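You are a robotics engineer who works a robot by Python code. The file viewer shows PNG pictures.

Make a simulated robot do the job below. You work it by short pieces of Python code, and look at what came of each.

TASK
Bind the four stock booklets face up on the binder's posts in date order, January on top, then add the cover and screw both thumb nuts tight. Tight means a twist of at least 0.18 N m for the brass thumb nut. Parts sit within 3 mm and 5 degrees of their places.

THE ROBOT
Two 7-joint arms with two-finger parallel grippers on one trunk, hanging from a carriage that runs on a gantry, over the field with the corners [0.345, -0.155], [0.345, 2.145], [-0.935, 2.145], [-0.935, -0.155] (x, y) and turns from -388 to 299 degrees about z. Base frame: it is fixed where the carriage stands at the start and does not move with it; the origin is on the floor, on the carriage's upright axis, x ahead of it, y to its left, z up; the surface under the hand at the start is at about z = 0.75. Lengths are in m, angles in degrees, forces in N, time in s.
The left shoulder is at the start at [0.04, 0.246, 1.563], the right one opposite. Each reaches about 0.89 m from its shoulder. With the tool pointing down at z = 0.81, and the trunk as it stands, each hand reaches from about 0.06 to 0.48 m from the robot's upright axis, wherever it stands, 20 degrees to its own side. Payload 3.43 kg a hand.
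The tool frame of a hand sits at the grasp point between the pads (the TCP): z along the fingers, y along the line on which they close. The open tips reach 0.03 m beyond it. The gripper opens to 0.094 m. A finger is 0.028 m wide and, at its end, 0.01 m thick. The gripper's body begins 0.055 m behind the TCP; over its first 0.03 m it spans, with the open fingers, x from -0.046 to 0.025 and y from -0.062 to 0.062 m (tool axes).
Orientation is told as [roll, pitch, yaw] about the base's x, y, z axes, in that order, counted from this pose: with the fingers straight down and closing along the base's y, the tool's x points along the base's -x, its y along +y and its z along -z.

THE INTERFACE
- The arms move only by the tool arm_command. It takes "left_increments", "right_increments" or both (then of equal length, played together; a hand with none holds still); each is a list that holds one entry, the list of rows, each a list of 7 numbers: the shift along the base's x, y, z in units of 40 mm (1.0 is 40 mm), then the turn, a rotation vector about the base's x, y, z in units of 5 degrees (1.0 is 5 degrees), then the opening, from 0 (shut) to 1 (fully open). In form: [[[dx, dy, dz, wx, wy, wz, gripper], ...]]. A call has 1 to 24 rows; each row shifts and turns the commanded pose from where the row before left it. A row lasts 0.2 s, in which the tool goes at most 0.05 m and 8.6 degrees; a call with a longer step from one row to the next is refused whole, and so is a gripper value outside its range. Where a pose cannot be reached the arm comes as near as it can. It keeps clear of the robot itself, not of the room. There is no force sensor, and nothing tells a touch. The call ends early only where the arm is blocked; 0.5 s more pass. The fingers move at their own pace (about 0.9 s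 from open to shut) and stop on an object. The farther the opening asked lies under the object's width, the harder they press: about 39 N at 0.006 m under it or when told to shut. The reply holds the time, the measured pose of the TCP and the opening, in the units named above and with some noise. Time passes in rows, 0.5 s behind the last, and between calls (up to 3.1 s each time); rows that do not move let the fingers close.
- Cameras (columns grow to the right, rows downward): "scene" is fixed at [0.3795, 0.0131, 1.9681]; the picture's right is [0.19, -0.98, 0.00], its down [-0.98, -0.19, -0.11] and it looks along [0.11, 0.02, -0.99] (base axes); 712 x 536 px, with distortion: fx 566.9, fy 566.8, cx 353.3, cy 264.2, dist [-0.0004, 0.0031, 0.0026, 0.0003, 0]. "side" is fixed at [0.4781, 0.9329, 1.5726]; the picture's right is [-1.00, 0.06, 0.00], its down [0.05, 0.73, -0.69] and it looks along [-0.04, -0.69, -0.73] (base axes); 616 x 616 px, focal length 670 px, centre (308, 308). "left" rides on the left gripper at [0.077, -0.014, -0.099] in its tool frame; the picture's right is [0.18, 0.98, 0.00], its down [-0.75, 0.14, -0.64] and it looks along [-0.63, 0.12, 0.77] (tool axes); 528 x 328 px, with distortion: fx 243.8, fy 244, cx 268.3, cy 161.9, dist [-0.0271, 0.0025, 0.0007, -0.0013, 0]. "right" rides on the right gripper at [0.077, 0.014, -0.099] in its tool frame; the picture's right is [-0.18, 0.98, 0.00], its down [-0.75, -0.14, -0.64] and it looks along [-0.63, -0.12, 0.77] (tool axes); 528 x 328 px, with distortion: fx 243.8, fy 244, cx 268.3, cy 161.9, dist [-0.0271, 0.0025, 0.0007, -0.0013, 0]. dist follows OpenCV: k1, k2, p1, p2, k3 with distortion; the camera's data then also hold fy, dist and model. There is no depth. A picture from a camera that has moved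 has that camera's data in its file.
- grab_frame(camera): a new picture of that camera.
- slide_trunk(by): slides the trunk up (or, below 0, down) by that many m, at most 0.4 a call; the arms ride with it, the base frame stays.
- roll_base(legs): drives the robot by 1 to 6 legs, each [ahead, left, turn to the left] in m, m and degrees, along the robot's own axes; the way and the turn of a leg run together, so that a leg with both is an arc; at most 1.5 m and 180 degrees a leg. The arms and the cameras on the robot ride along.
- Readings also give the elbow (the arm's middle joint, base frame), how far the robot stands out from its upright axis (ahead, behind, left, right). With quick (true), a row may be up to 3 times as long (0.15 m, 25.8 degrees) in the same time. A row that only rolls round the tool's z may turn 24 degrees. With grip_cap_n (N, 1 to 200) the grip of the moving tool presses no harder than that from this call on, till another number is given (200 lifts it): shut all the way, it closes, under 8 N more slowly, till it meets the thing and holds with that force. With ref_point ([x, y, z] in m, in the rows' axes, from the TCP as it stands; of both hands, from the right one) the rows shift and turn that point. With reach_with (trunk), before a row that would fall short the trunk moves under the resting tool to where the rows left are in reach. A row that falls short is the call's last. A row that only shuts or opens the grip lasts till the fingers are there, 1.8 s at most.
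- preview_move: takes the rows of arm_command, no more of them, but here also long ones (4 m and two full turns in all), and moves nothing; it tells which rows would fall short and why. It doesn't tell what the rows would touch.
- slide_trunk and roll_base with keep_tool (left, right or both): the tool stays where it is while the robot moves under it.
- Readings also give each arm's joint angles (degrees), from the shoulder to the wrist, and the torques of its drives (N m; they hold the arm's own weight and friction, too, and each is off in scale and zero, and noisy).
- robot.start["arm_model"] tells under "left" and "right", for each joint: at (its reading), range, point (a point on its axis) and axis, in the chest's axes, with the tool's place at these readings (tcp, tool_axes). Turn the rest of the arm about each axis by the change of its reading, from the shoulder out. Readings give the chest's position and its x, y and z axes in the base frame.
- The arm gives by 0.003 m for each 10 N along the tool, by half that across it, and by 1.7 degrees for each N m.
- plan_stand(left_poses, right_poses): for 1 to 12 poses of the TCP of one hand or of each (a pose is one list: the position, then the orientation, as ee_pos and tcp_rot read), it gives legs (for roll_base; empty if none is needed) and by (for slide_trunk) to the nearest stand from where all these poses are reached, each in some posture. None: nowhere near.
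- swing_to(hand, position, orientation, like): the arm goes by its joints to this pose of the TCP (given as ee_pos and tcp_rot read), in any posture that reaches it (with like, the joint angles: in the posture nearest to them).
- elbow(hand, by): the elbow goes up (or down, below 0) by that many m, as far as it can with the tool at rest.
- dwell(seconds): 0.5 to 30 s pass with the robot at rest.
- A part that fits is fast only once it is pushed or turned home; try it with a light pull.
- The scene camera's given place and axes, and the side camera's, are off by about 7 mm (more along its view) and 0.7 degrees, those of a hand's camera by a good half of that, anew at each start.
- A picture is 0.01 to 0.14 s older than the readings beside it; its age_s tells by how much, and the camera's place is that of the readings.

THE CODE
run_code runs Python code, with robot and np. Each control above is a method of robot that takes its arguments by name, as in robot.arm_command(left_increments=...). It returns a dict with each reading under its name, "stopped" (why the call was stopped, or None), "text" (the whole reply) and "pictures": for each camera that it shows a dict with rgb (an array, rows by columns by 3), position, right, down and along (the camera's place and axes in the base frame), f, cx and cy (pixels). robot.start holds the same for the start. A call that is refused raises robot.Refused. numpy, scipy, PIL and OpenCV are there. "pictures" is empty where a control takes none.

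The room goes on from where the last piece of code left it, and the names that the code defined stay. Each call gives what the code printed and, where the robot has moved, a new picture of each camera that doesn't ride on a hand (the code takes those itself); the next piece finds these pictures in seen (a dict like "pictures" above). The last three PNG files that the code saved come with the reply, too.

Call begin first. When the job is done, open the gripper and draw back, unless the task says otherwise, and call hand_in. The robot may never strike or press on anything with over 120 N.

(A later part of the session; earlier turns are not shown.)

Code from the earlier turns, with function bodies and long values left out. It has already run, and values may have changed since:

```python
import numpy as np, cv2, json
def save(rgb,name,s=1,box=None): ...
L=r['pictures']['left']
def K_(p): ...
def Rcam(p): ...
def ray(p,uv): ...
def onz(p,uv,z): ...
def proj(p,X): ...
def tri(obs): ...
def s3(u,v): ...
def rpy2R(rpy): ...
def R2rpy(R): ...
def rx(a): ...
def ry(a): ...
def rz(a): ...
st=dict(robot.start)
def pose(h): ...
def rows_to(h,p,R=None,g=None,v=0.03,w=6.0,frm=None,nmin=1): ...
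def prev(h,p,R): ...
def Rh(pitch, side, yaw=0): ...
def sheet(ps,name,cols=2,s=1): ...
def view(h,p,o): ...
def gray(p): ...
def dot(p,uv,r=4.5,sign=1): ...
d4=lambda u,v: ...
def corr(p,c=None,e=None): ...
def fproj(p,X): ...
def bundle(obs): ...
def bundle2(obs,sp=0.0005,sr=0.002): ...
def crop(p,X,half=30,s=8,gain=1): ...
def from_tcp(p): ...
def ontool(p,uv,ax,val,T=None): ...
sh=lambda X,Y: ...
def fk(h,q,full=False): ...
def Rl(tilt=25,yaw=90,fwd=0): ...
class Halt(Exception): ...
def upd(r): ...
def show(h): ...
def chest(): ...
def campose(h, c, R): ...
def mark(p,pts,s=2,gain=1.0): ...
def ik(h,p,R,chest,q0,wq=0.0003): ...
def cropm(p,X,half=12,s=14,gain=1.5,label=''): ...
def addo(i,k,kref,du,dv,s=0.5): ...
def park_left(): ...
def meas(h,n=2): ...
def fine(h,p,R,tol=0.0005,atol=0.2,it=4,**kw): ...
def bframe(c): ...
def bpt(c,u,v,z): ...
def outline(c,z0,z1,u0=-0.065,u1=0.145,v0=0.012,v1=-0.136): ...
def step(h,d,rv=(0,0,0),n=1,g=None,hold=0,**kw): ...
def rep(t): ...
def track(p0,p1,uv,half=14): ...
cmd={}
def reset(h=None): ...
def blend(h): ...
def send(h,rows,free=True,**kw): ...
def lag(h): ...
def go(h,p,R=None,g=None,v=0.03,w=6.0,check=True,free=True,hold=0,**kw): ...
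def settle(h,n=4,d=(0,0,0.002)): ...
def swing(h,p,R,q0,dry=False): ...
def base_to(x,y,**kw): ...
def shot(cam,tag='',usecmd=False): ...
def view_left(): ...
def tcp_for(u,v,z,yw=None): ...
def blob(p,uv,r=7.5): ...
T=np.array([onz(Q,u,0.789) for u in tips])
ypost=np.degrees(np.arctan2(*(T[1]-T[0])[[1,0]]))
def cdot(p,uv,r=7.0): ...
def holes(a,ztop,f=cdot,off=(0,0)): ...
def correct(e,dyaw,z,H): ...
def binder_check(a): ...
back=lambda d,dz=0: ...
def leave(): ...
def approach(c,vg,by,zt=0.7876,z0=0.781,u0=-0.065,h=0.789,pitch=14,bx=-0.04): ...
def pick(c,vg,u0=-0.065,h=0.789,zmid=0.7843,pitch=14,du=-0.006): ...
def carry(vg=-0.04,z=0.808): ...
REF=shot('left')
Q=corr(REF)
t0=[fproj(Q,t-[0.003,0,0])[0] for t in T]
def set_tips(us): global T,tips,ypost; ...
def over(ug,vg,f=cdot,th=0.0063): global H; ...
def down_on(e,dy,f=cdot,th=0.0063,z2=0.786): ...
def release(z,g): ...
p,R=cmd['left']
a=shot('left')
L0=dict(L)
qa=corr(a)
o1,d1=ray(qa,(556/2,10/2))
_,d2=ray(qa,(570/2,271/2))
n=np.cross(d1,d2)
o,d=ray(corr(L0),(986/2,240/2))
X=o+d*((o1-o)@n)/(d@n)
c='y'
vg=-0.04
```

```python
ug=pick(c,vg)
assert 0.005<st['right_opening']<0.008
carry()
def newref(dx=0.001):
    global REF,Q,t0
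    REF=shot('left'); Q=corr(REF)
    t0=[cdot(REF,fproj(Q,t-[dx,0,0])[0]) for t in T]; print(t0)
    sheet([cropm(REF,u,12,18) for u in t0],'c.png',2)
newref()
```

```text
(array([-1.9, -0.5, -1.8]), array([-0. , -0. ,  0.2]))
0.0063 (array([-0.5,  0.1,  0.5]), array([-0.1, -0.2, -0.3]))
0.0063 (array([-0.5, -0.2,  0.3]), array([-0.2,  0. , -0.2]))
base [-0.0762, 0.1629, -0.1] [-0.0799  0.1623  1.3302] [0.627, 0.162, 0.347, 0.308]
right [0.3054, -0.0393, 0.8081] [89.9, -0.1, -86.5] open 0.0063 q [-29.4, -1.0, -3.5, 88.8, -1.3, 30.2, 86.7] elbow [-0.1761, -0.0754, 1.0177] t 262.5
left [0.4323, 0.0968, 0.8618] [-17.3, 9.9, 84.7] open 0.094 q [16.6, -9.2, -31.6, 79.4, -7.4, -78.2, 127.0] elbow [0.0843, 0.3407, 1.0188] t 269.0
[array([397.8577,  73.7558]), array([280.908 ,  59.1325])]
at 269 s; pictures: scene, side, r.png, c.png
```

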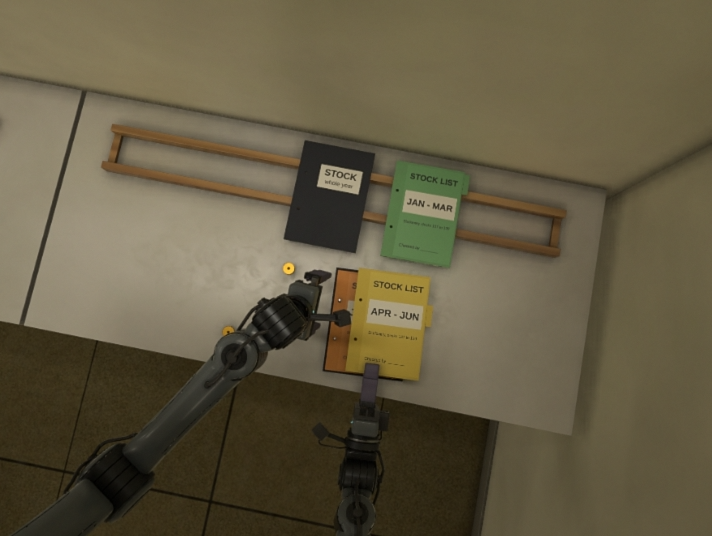

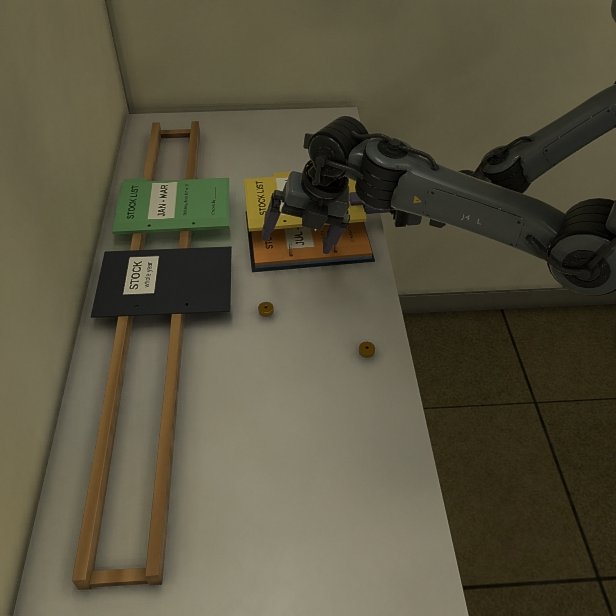

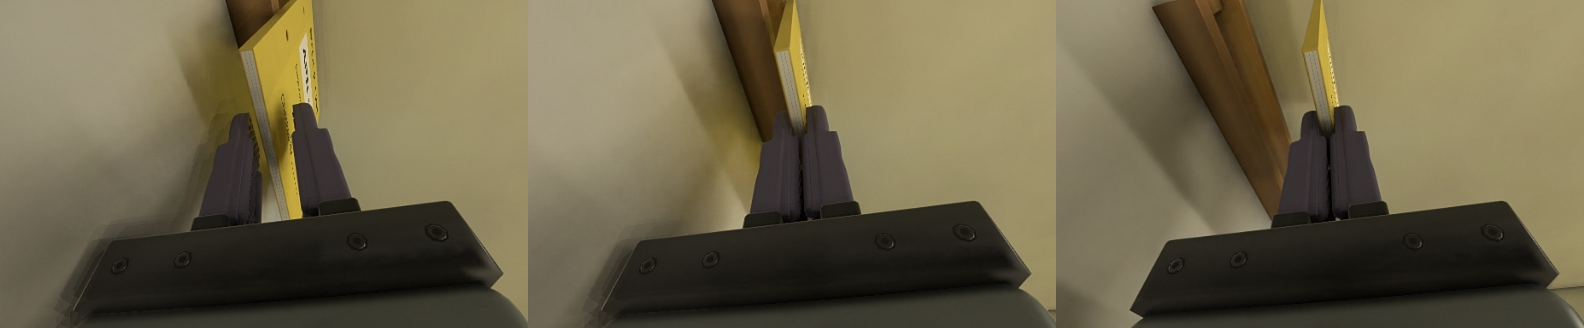

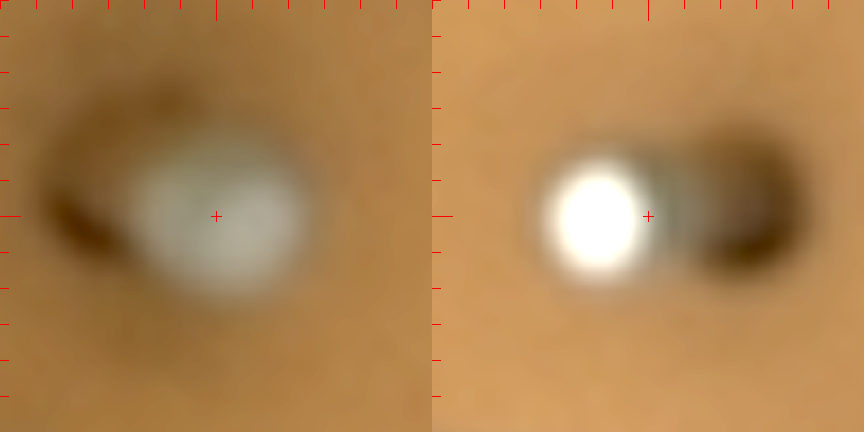

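```python
set_tips([t0[0]+[0.3,0],t0[1]+[-1.75,0.1]])
e,dy=over(ug,vg)
```

```text
[[0.3688 0.048  0.789 ]
 [0.4486 0.0531 0.789 ]] 0.08 3.65
hole->post mm [[-1.09, 0.27], [-0.54, 0.5]] mean [-0.82  0.39] dyaw 0.14 spacing 0.0795 zfit 0.8096 drift [array([0.01, 0.07]), array([0.08, 0.05])]
hole->post mm [[-0.78, 0.17], [0.53, 0.58]] mean [-0.13  0.37] dyaw 0.23 spacing 0.0787 zfit 0.8019 drift [array([-0.11,  0.19]), array([0.13, 0.13])]
at 272 s; pictures: scene, side, c.png
```

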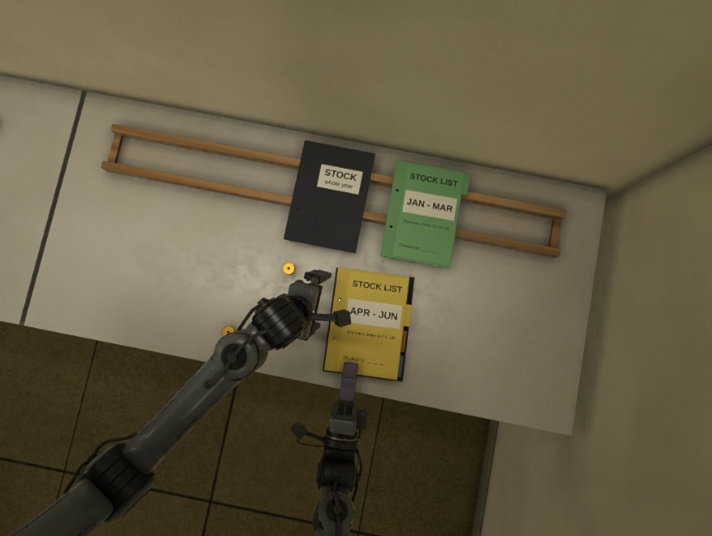

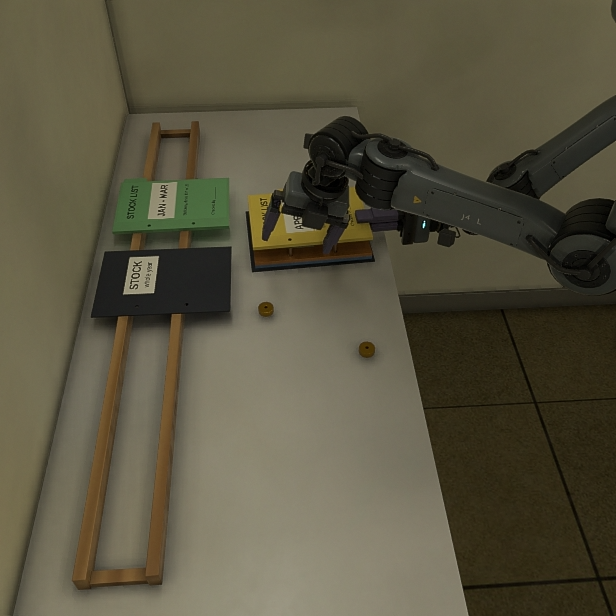

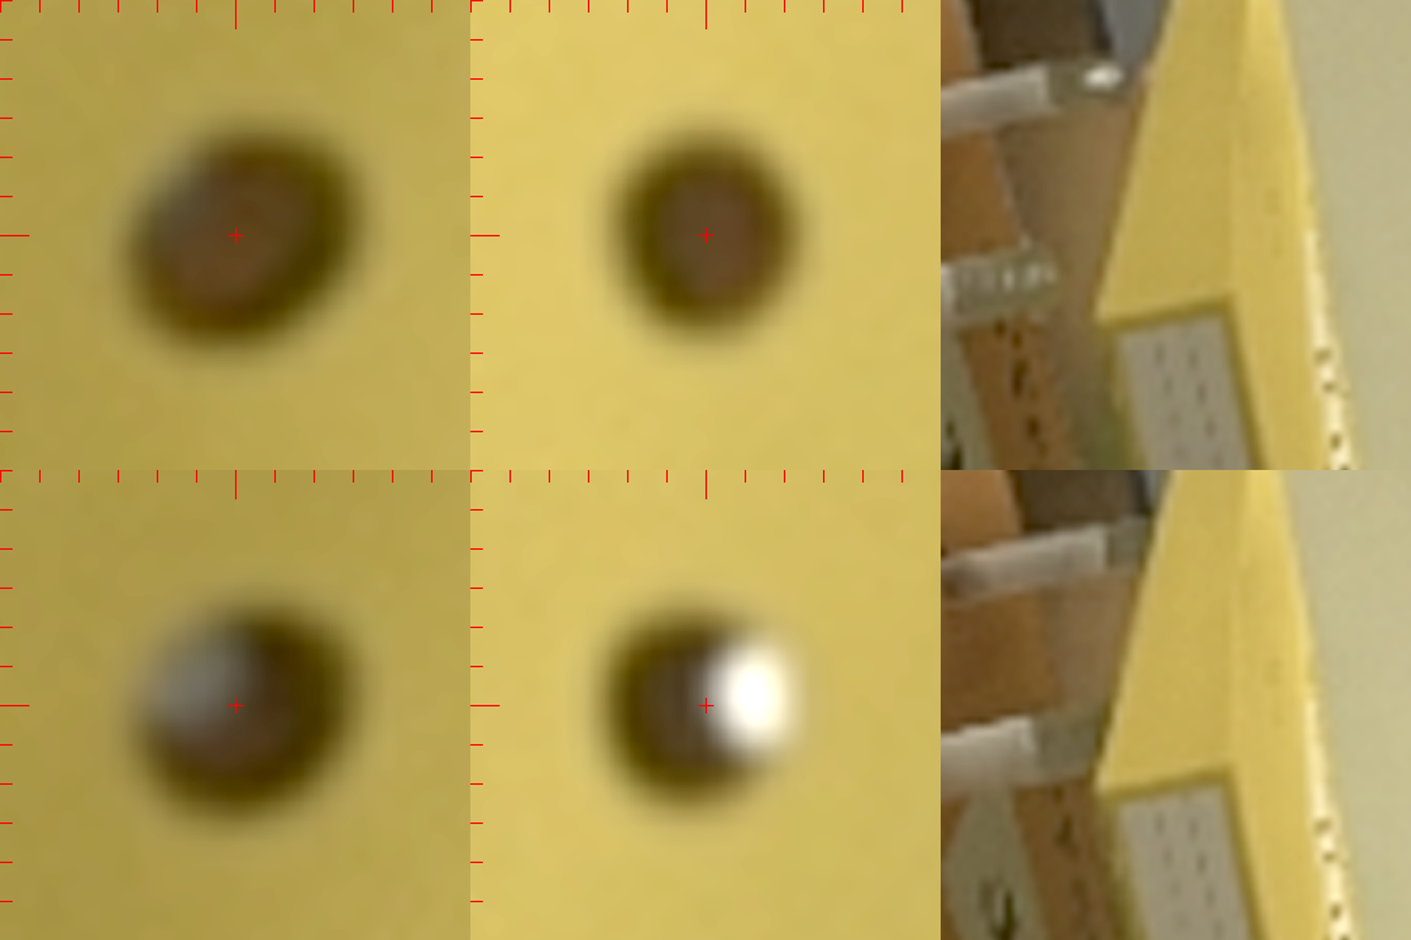

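```python
down_on([0,0.0001],0.0,z2=0.7865)
```

```text
(array([0.7, 0.1, 1.8]), array([ 0.1, -0. ,  0.4]))
hole->post mm [[0.03, 0.4], [0.63, 0.15]] mean [0.33 0.27] dyaw -0.2 spacing 0.0795 zfit 0.7964 drift [array([-0.27,  0.35]), array([0.13, 0.25])]
(array([ 0.5, -0.1,  0.2]), array([ 0.1, -0. ,  0.4]))
hole->post mm [[-0.21, -0.07], [-0.1, -0.32]] mean [-0.15 -0.19] dyaw -0.18 spacing 0.0799 zfit 0.79 drift [array([-0.03,  0.1 ]), array([0.08, 0.07])]
at 275 s; pictures: scene, side, c.png
```

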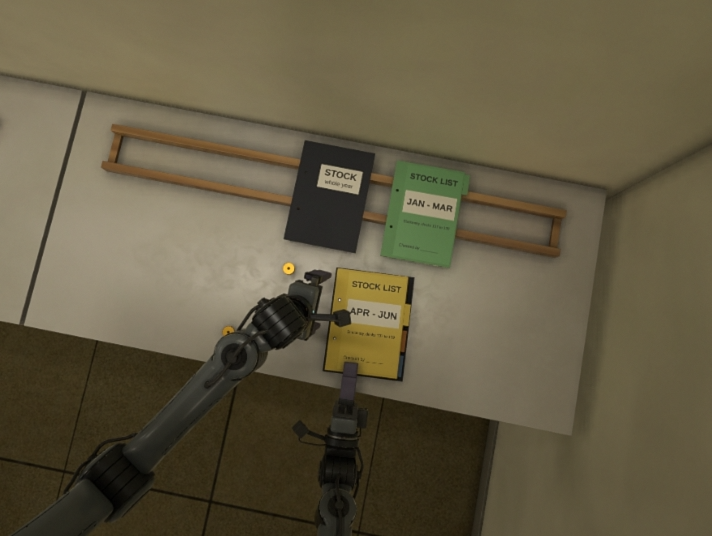

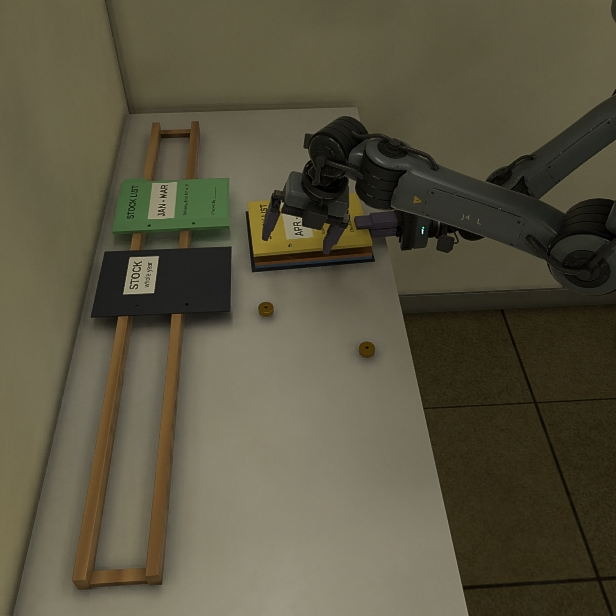

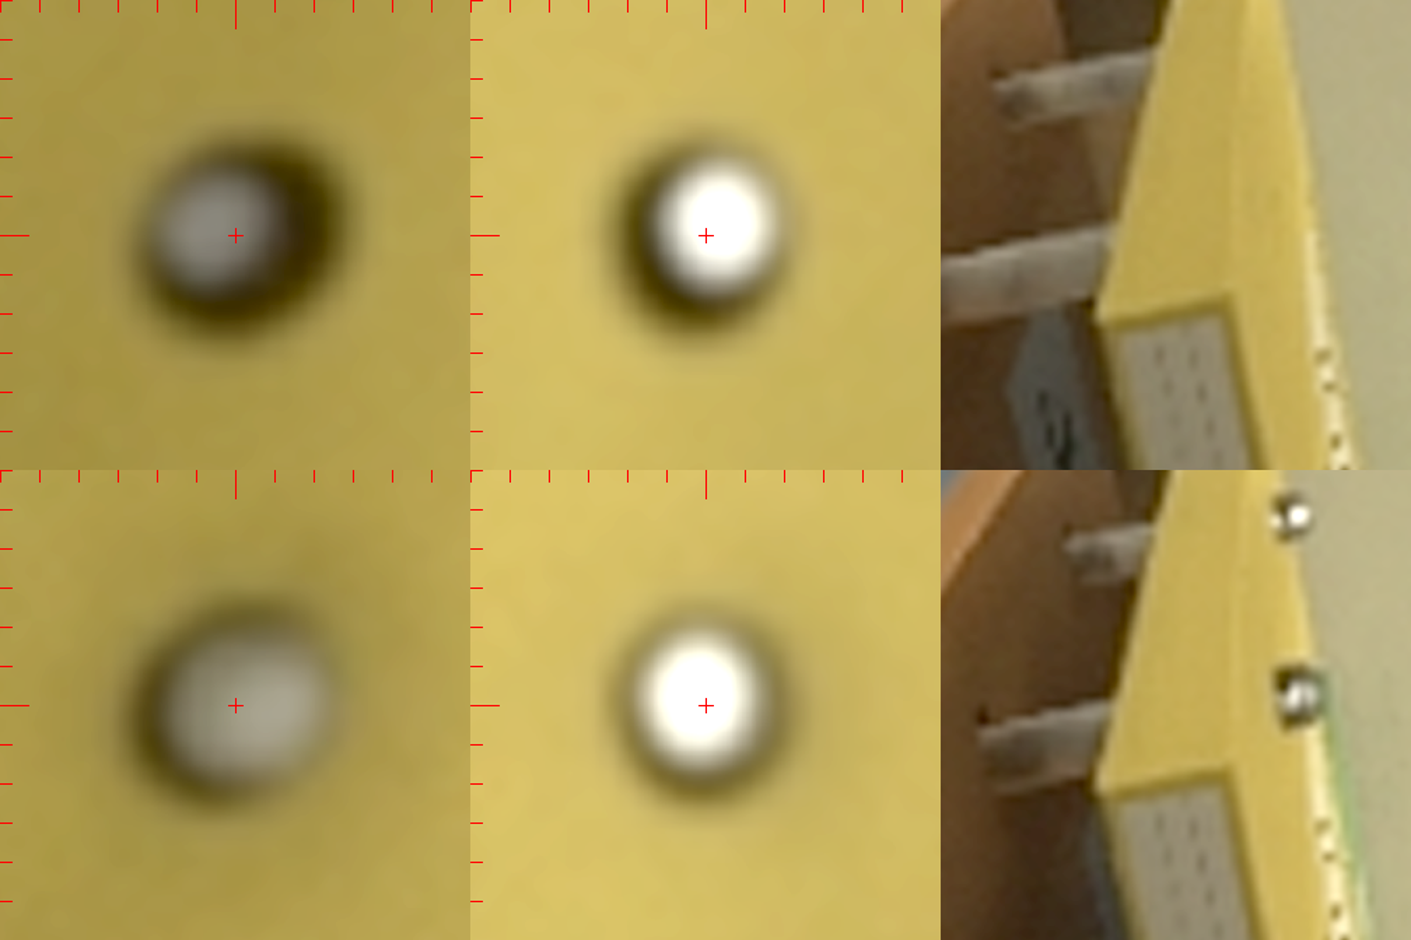

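```python
release(0.7855,0.18)
b=shot('right',usecmd=True); print(cmd['right'][0],lag('right'))
pts=[tcp_for(-0.065,0.011,z) for z in(0.753,0.7595,0.766,0.7725)]+[[T[0][0],T[0][1],0.7938],[T[1][0],T[1][1],0.7938]]
save(mark(b,pts,4,1.6)[0:500,700:1400],'r.png',1.6)
```

```text
0.0171 (array([ 0.2, -0.7,  0.9]), array([ 0.1, -0. ,  0.4]))
tips moved px [array([2.1, 0.5])] [array([1.7, 1.6]), array([2.6, 1. ])]
[ 0.2601 -0.0005  0.7855] (array([-0. , -0.4,  0.3]), array([ 0.1, -0. ,  0.4]))
at 281 s; pictures: scene, side, c.png, r.png
```

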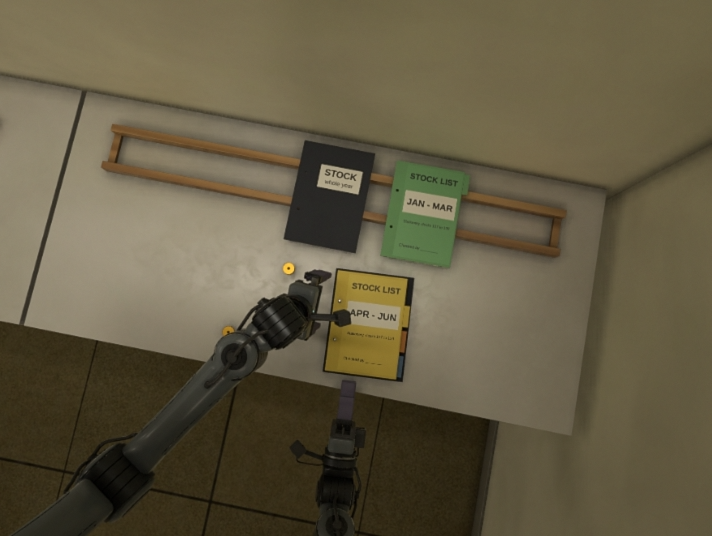

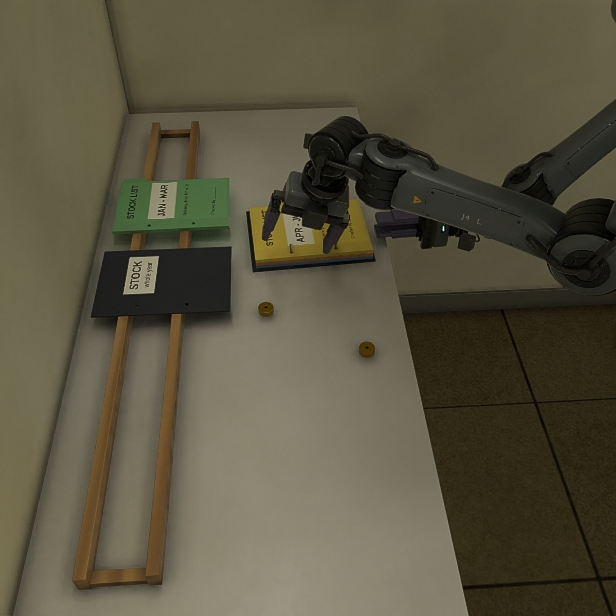

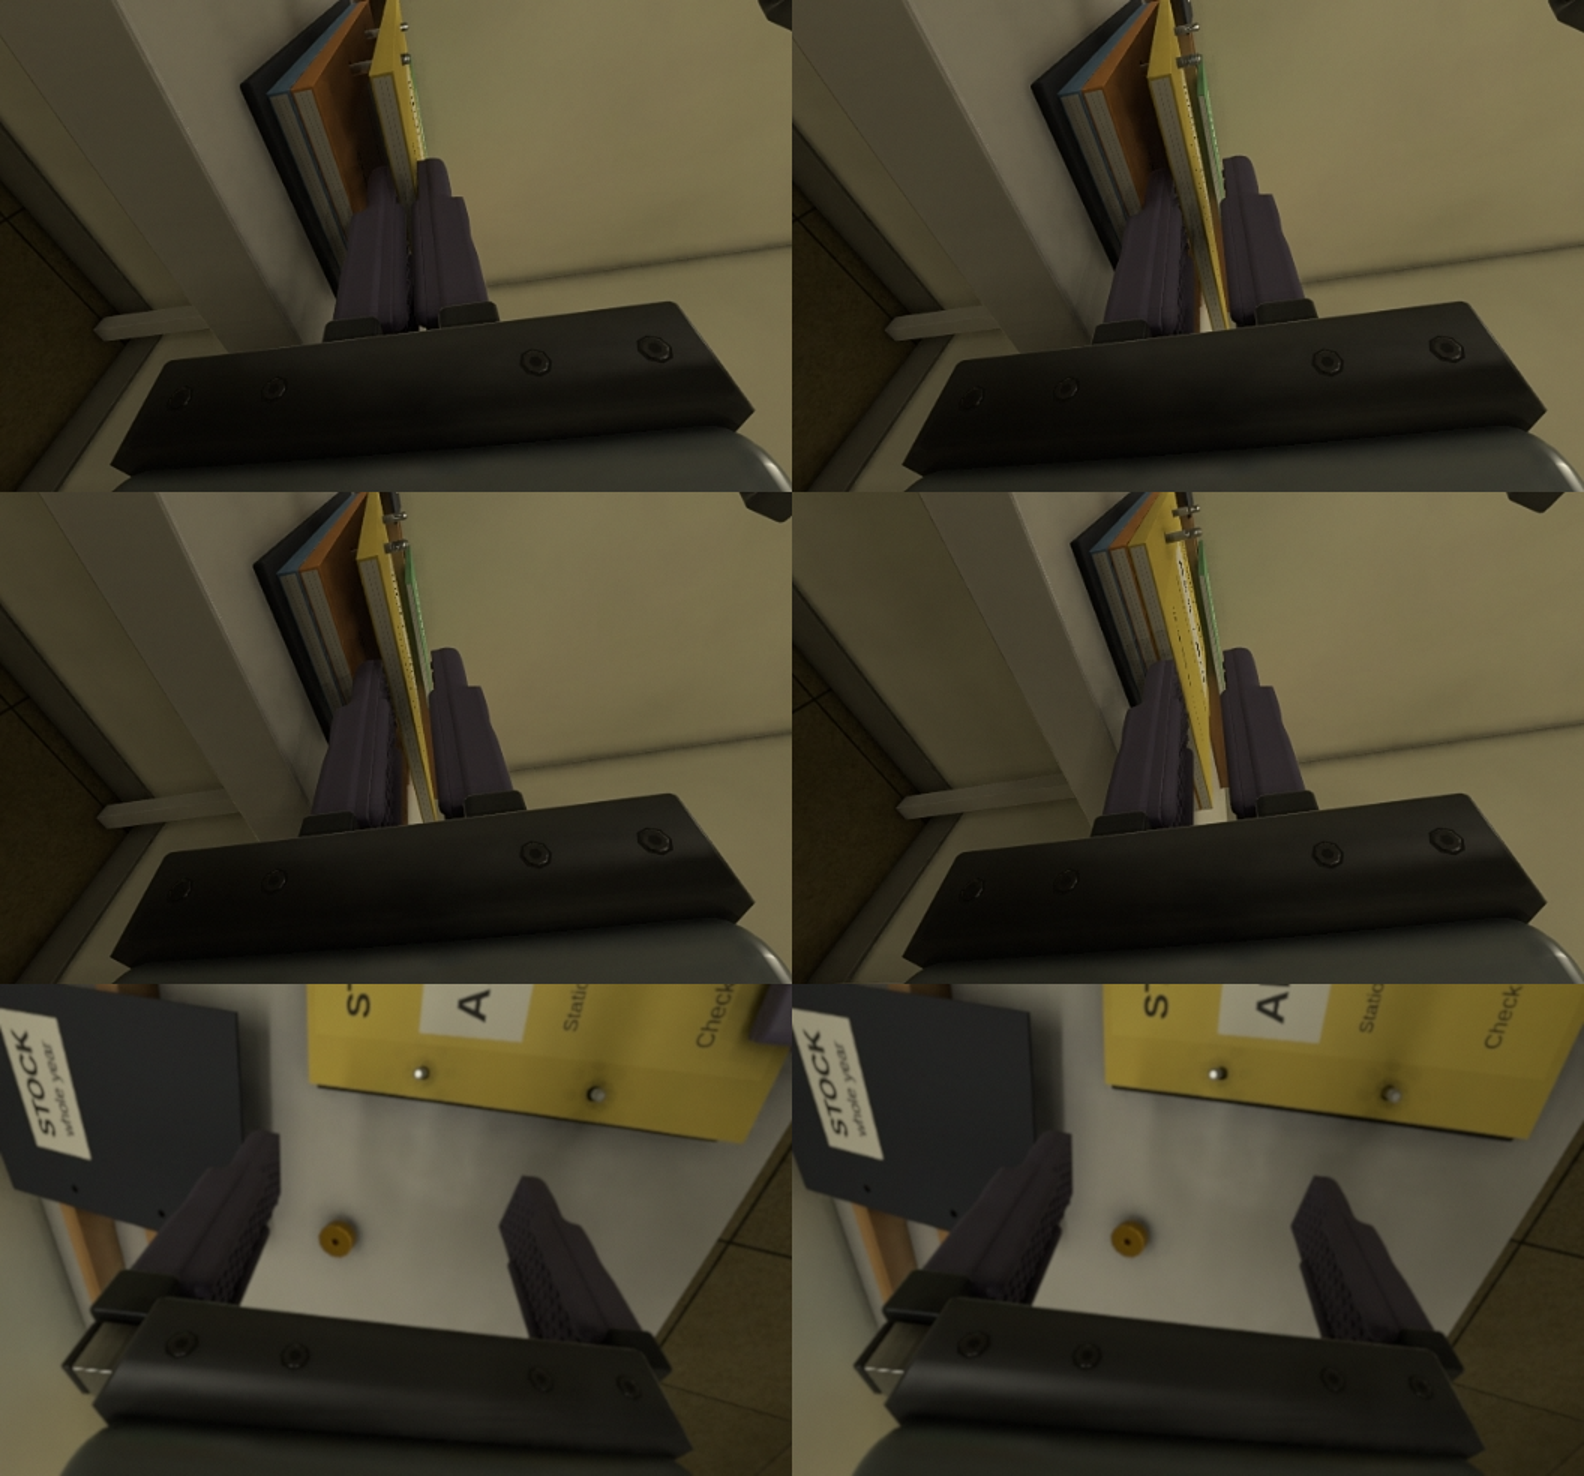

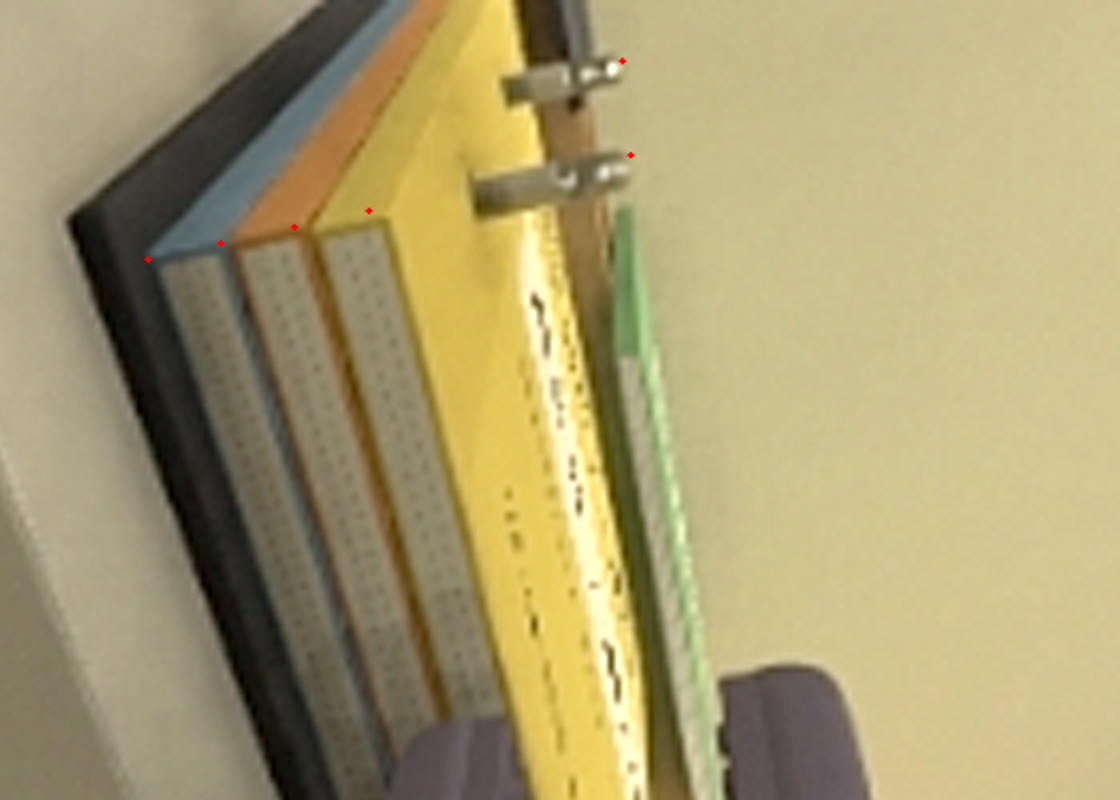

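```python
leave()
c='g'; vg=-0.111; approach(c,vg,0.12)
d=shot('side'); save(crop(d,pose('right')[0]+[-0.07,0,0],80,6,1.5),'d.png')
```

```text
left ik [  0.   5.   0. 110.  10. -60.  60.] 0.0 elbow [-0.01  0.44  0.99]
left [0.4852, 0.4714, 0.9663] [-45.9, -24.3, 79.0] open 0.094 q [-0.2, 7.3, -1.5, 110.2, 9.9, -60.2, 62.8] elbow [-0.0079, 0.4554, 0.9955] t 285.2
base [-0.0463, 0.1236, -0.2] [-0.0434  0.1208  1.3306] [0.624, 0.095, 0.349, 0.306]
right [0.4562, -0.0985, 0.8794] [76.0, 0.1, -89.1] open 0.0232 q [-18.7, -2.8, -1.1, 101.9, -0.4, -7.2, 86.9] elbow [-0.0814, -0.1092, 1.0008] t 288.5
right [0.5203, -0.1348, 0.79] [76.0, -0.1, -88.9] open 0.0232 q [-3.1, 0.3, 2.5, 72.8, -3.8, 6.4, 89.1] elbow [0.0082, -0.1286, 0.9907] t 294.0
(array([-0.1,  1.2,  0.9]), array([-0.1, -0. ,  0.1]))
at 294 s; pictures: scene, side, r.png, d.png
```

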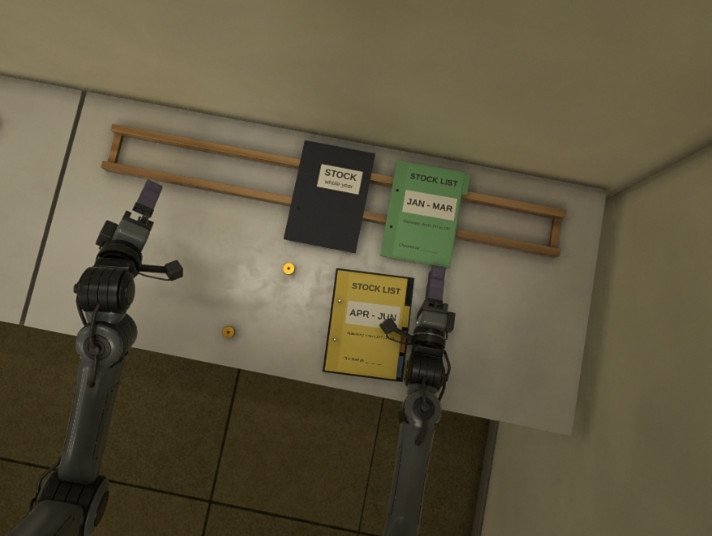

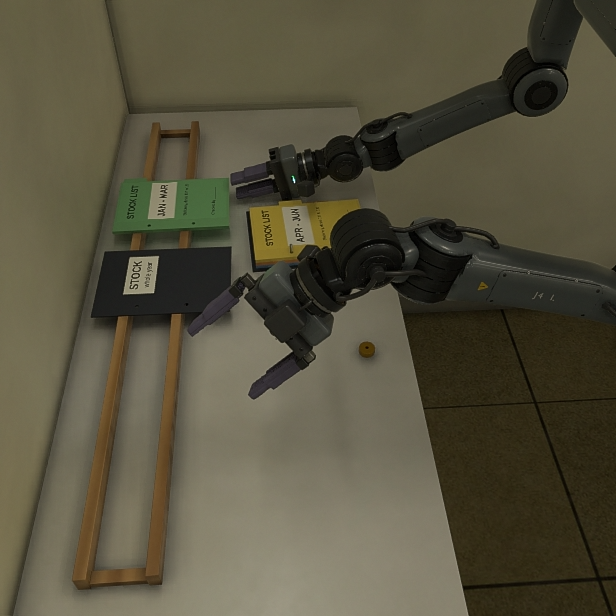

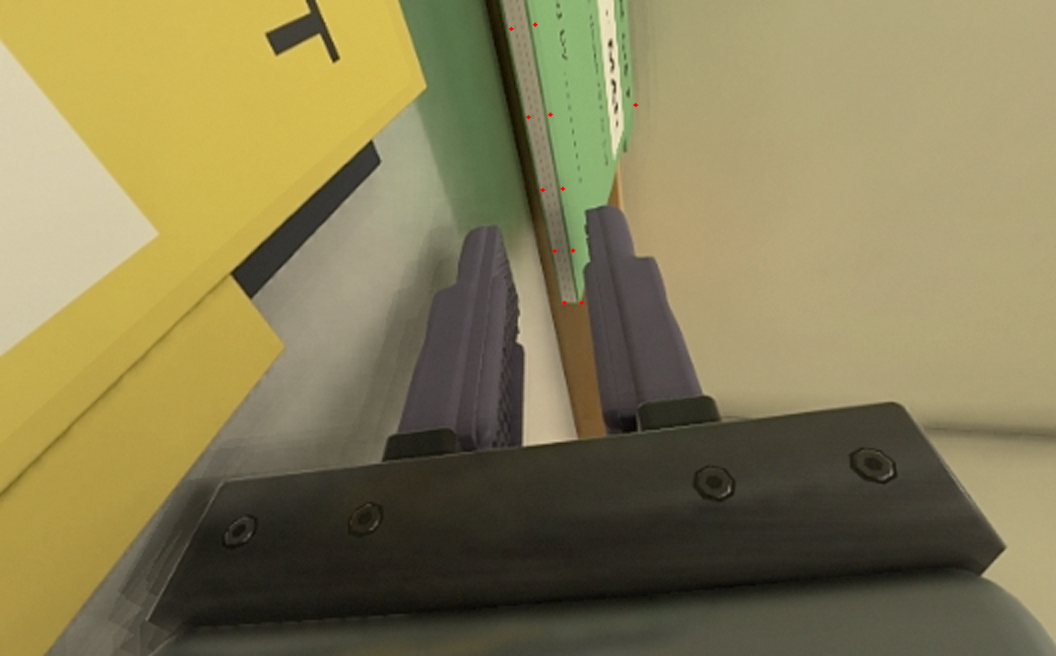

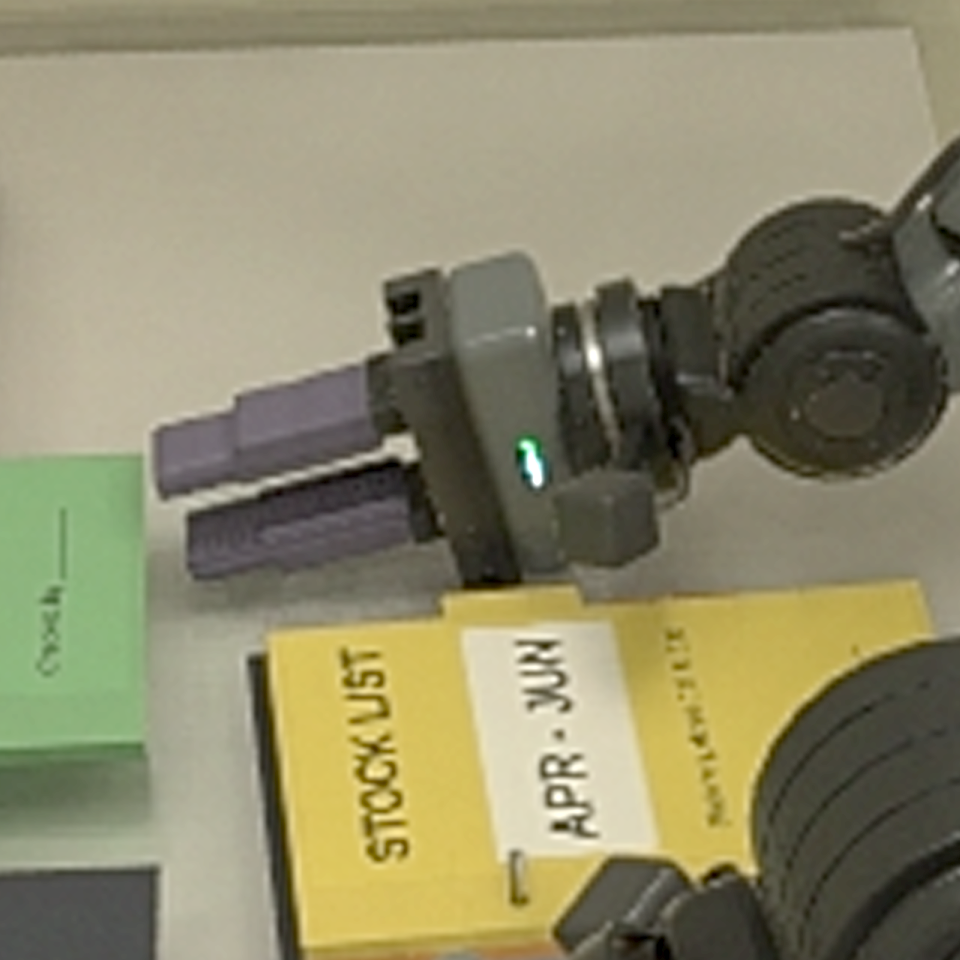

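```python
ug=pick(c,vg,h=0.7885,du=-0.005)
assert 0.005<st['right_opening']<0.008
carry(vg,z=0.812)
newref(0.0015)
```

```text
(array([ 0.2, -0.2,  0.1]), array([-0.1, -0. ,  0.1]))
0.0062 (array([-0.9, -0.7, -0. ]), array([ 0.1, -0.1,  0. ]))
0.0062 (array([ 0.6,  0.2, -0.4]), array([-0. ,  0.2, -0.1]))
base [-0.0744, 0.1577, -0.2] [-0.0767  0.1558  1.3304] [0.624, 0.161, 0.348, 0.304]
right [0.3071, -0.1112, 0.8115] [89.8, -0.2, -86.3] open 0.0062 q [-29.7, 2.5, 4.1, 89.4, -7.3, 30.2, 90.5] elbow [-0.1777, -0.1059, 1.0185] t 307.1
left [0.4326, 0.0985, 0.861] [-17.0, 9.8, 84.8] open 0.094 q [15.0, -9.4, -31.2, 81.1, -2.2, -79.1, 121.3] elbow [0.0772, 0.3315, 1.0174] t 313.5
[array([400.61  ,  70.8837]), array([282.7628,  56.6034])]
at 313 s; pictures: scene, side, r.png, c.png
```

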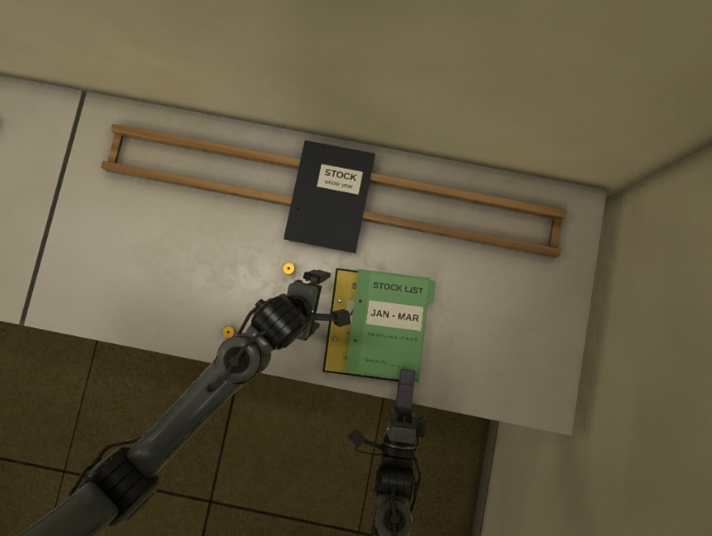

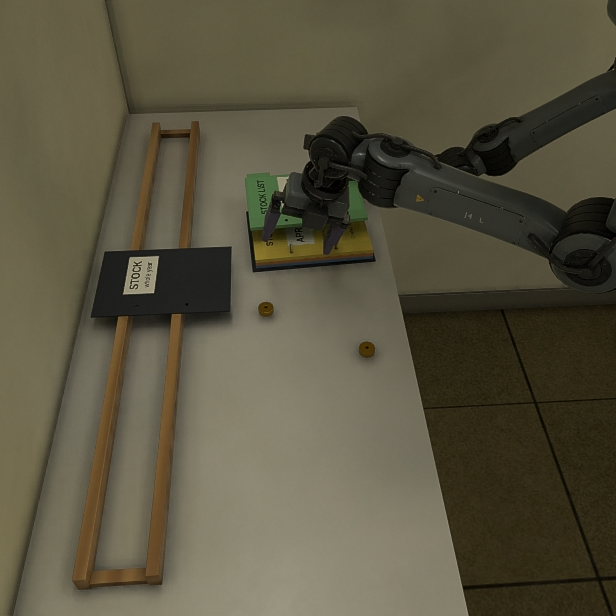

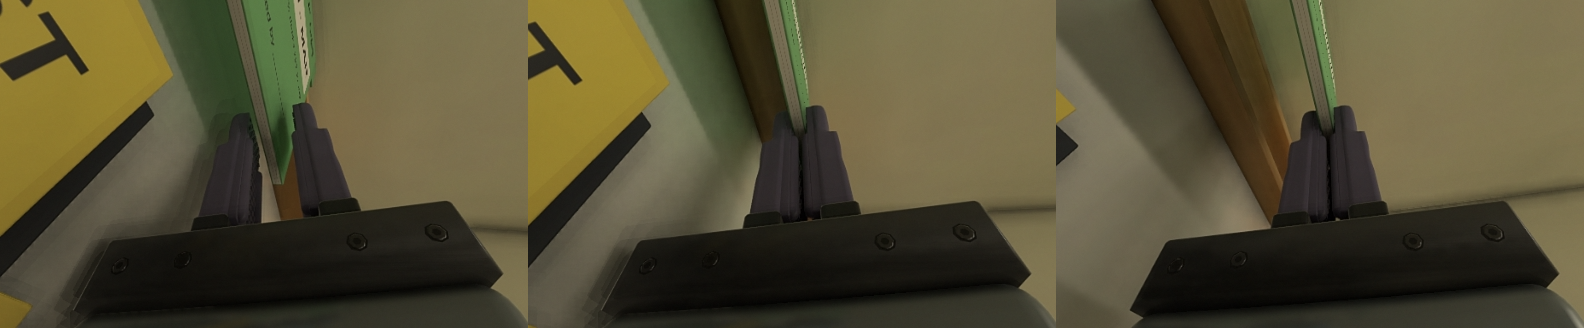

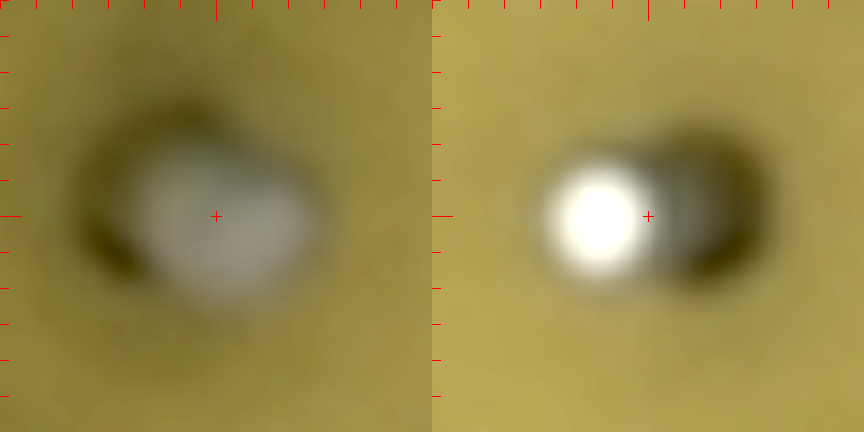

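```python
set_tips([t0[0]+[0.8,0.4],t0[1]+[-1.6,0.05]])
go('right',tcp_for(ug-0.002,vg-0.002,0.812),Rh(0,1,ypost),v=0.01); upd(robot.dwell(seconds=0.5))
a=shot('left'); e,dy,H,U=holes(a,0.8155)
zf=Q['position'][2]-(Q['position'][2]-0.8155)*0.08/np.linalg.norm(H[1]-H[0])
assert zf>0.811
e,dy=over(ug,vg)
```

```text
[[0.3675 0.0479 0.789 ]
 [0.4473 0.053  0.789 ]] 0.0799 3.6
hole->post mm [[-1.54, 0.76], [-0.54, 0.85]] mean [-1.04  0.8 ] dyaw 0.01 spacing 0.0789 zfit 0.8134 drift [array([ 0.19, -0.12]), array([ 0.07, -0.08])]
hole->post mm [[-1.84, 0.96], [-0.03, 0.97]] mean [-0.93  0.97] dyaw -0.08 spacing 0.0781 zfit 0.8068 drift [array([ 0.47, -0.65]), array([-0.05, -0.54])]
hole->post mm [[-0.84, -0.36], [0.83, -0.22]] mean [-0.01 -0.29] dyaw 0.02 spacing 0.0783 zfit 0.8009 drift [array([ 0.52, -0.75]), array([-0.04, -0.64])]
at 318 s; pictures: scene, side, c.png
```

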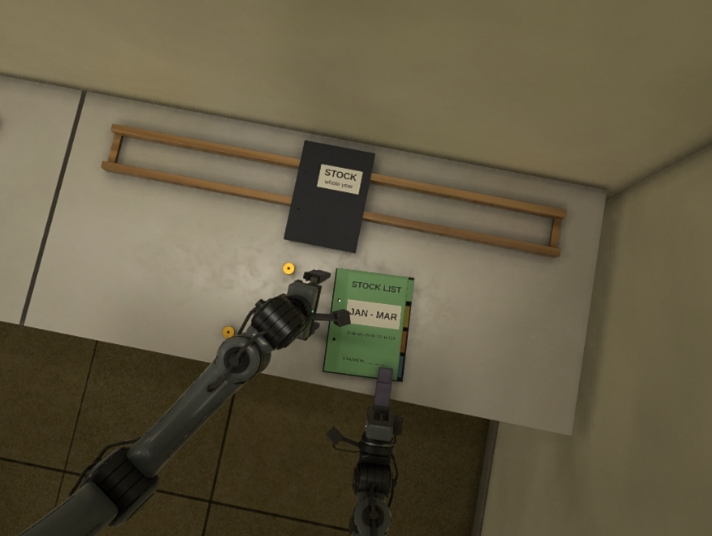

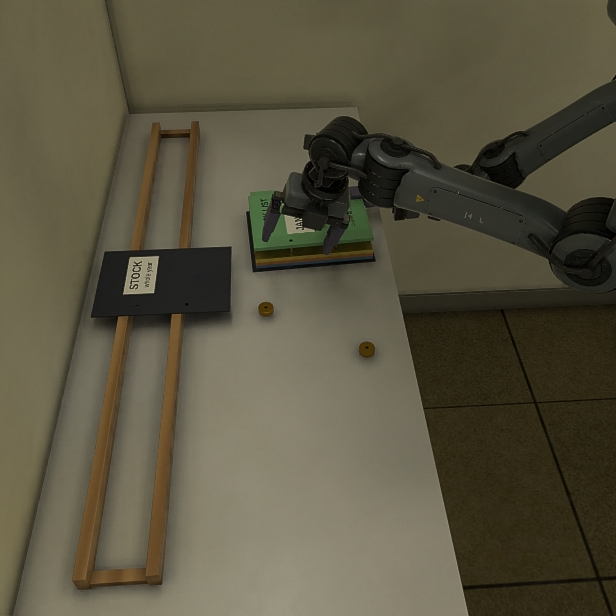

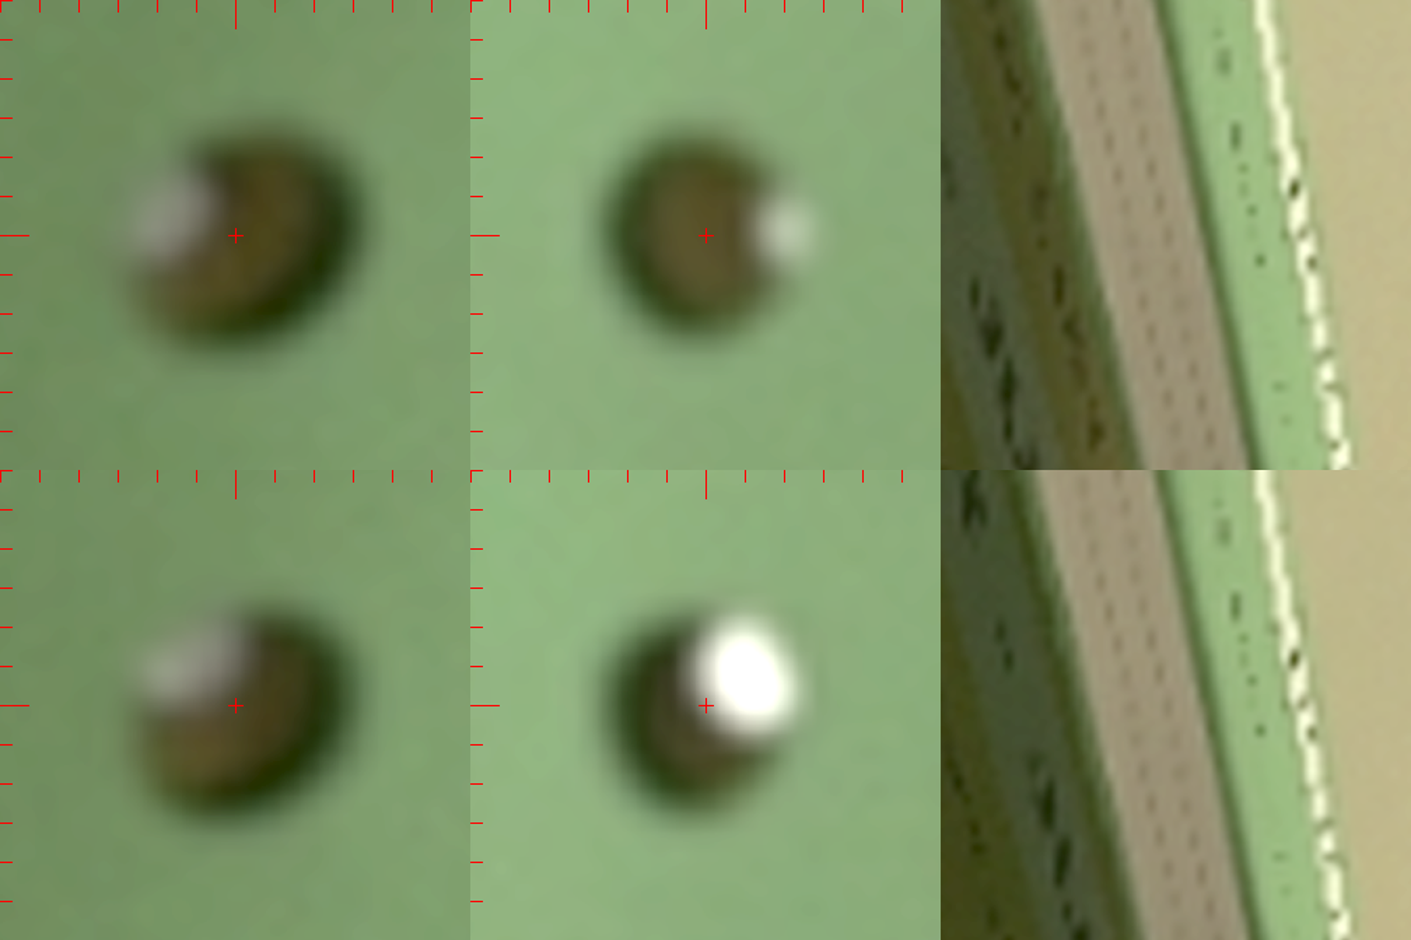

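```python
z=cmd['right'][0][2]
correct([0,-0.0007],0,z+0.003,H); correct([0,0],0,z,H)
a=shot('left'); e,dy,H,U=holes(a,0.804)
sheet([cropm(a,u) for u in U],'c.png',2,1.4)
```

```text
hole->post mm [[-0.56, -0.35], [0.84, -0.16]] mean [ 0.14 -0.26] dyaw 0.07 spacing 0.0785 zfit 0.8009 drift [array([ 0.29, -0.45]), array([-0.01, -0.3 ])]
at 320 s; pictures: scene, side, c.png
```

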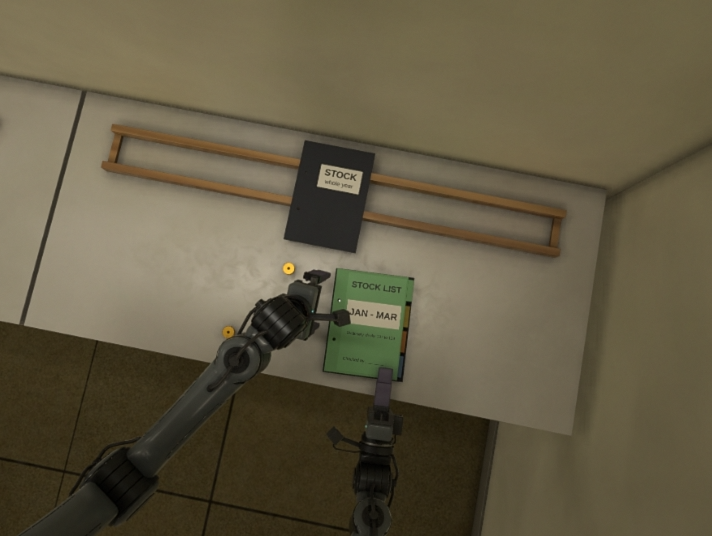

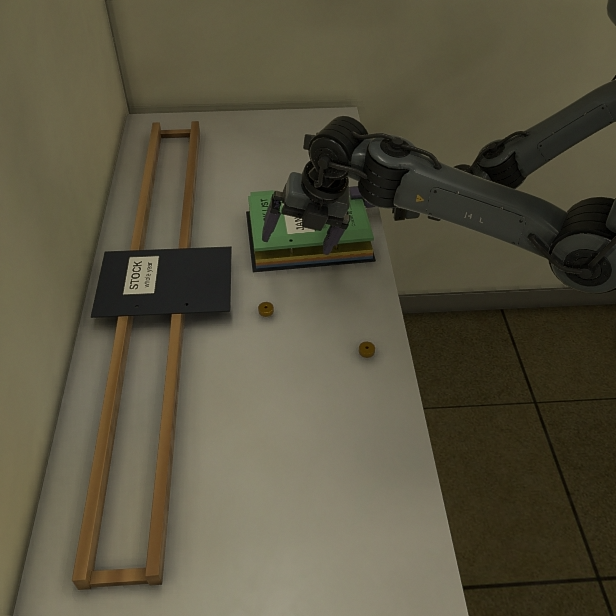

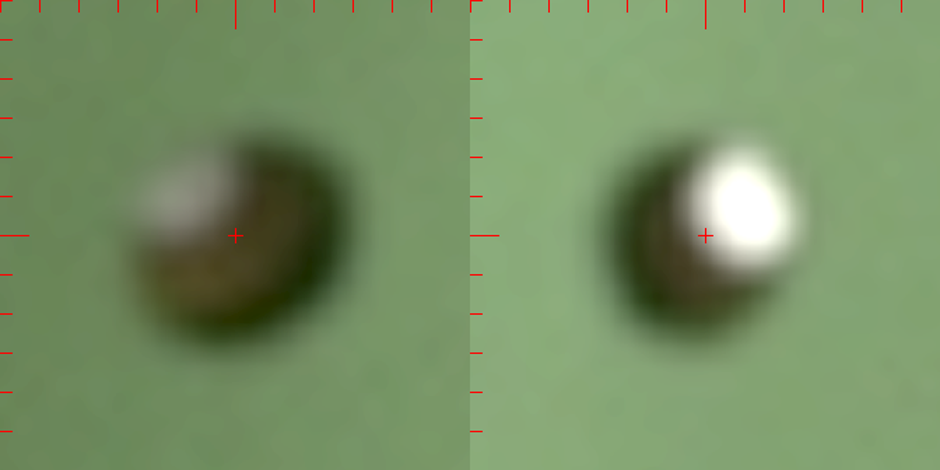

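```python
correct([0.0001,-0.0006],0,z+0.003,H); correct([0,0],0,z,H)
a=shot('left'); e,dy,H,U=holes(a,0.804)
sheet([cropm(a,u) for u in U],'c.png',2,1.4)
```

```text
hole->post mm [[-1.12, 0.3], [0.21, 0.35]] mean [-0.45  0.33] dyaw -0.03 spacing 0.0786 zfit 0.801 drift [array([ 0.44, -0.59]), array([-0.01, -0.44])]
at 322 s; pictures: scene, side, c.png
```

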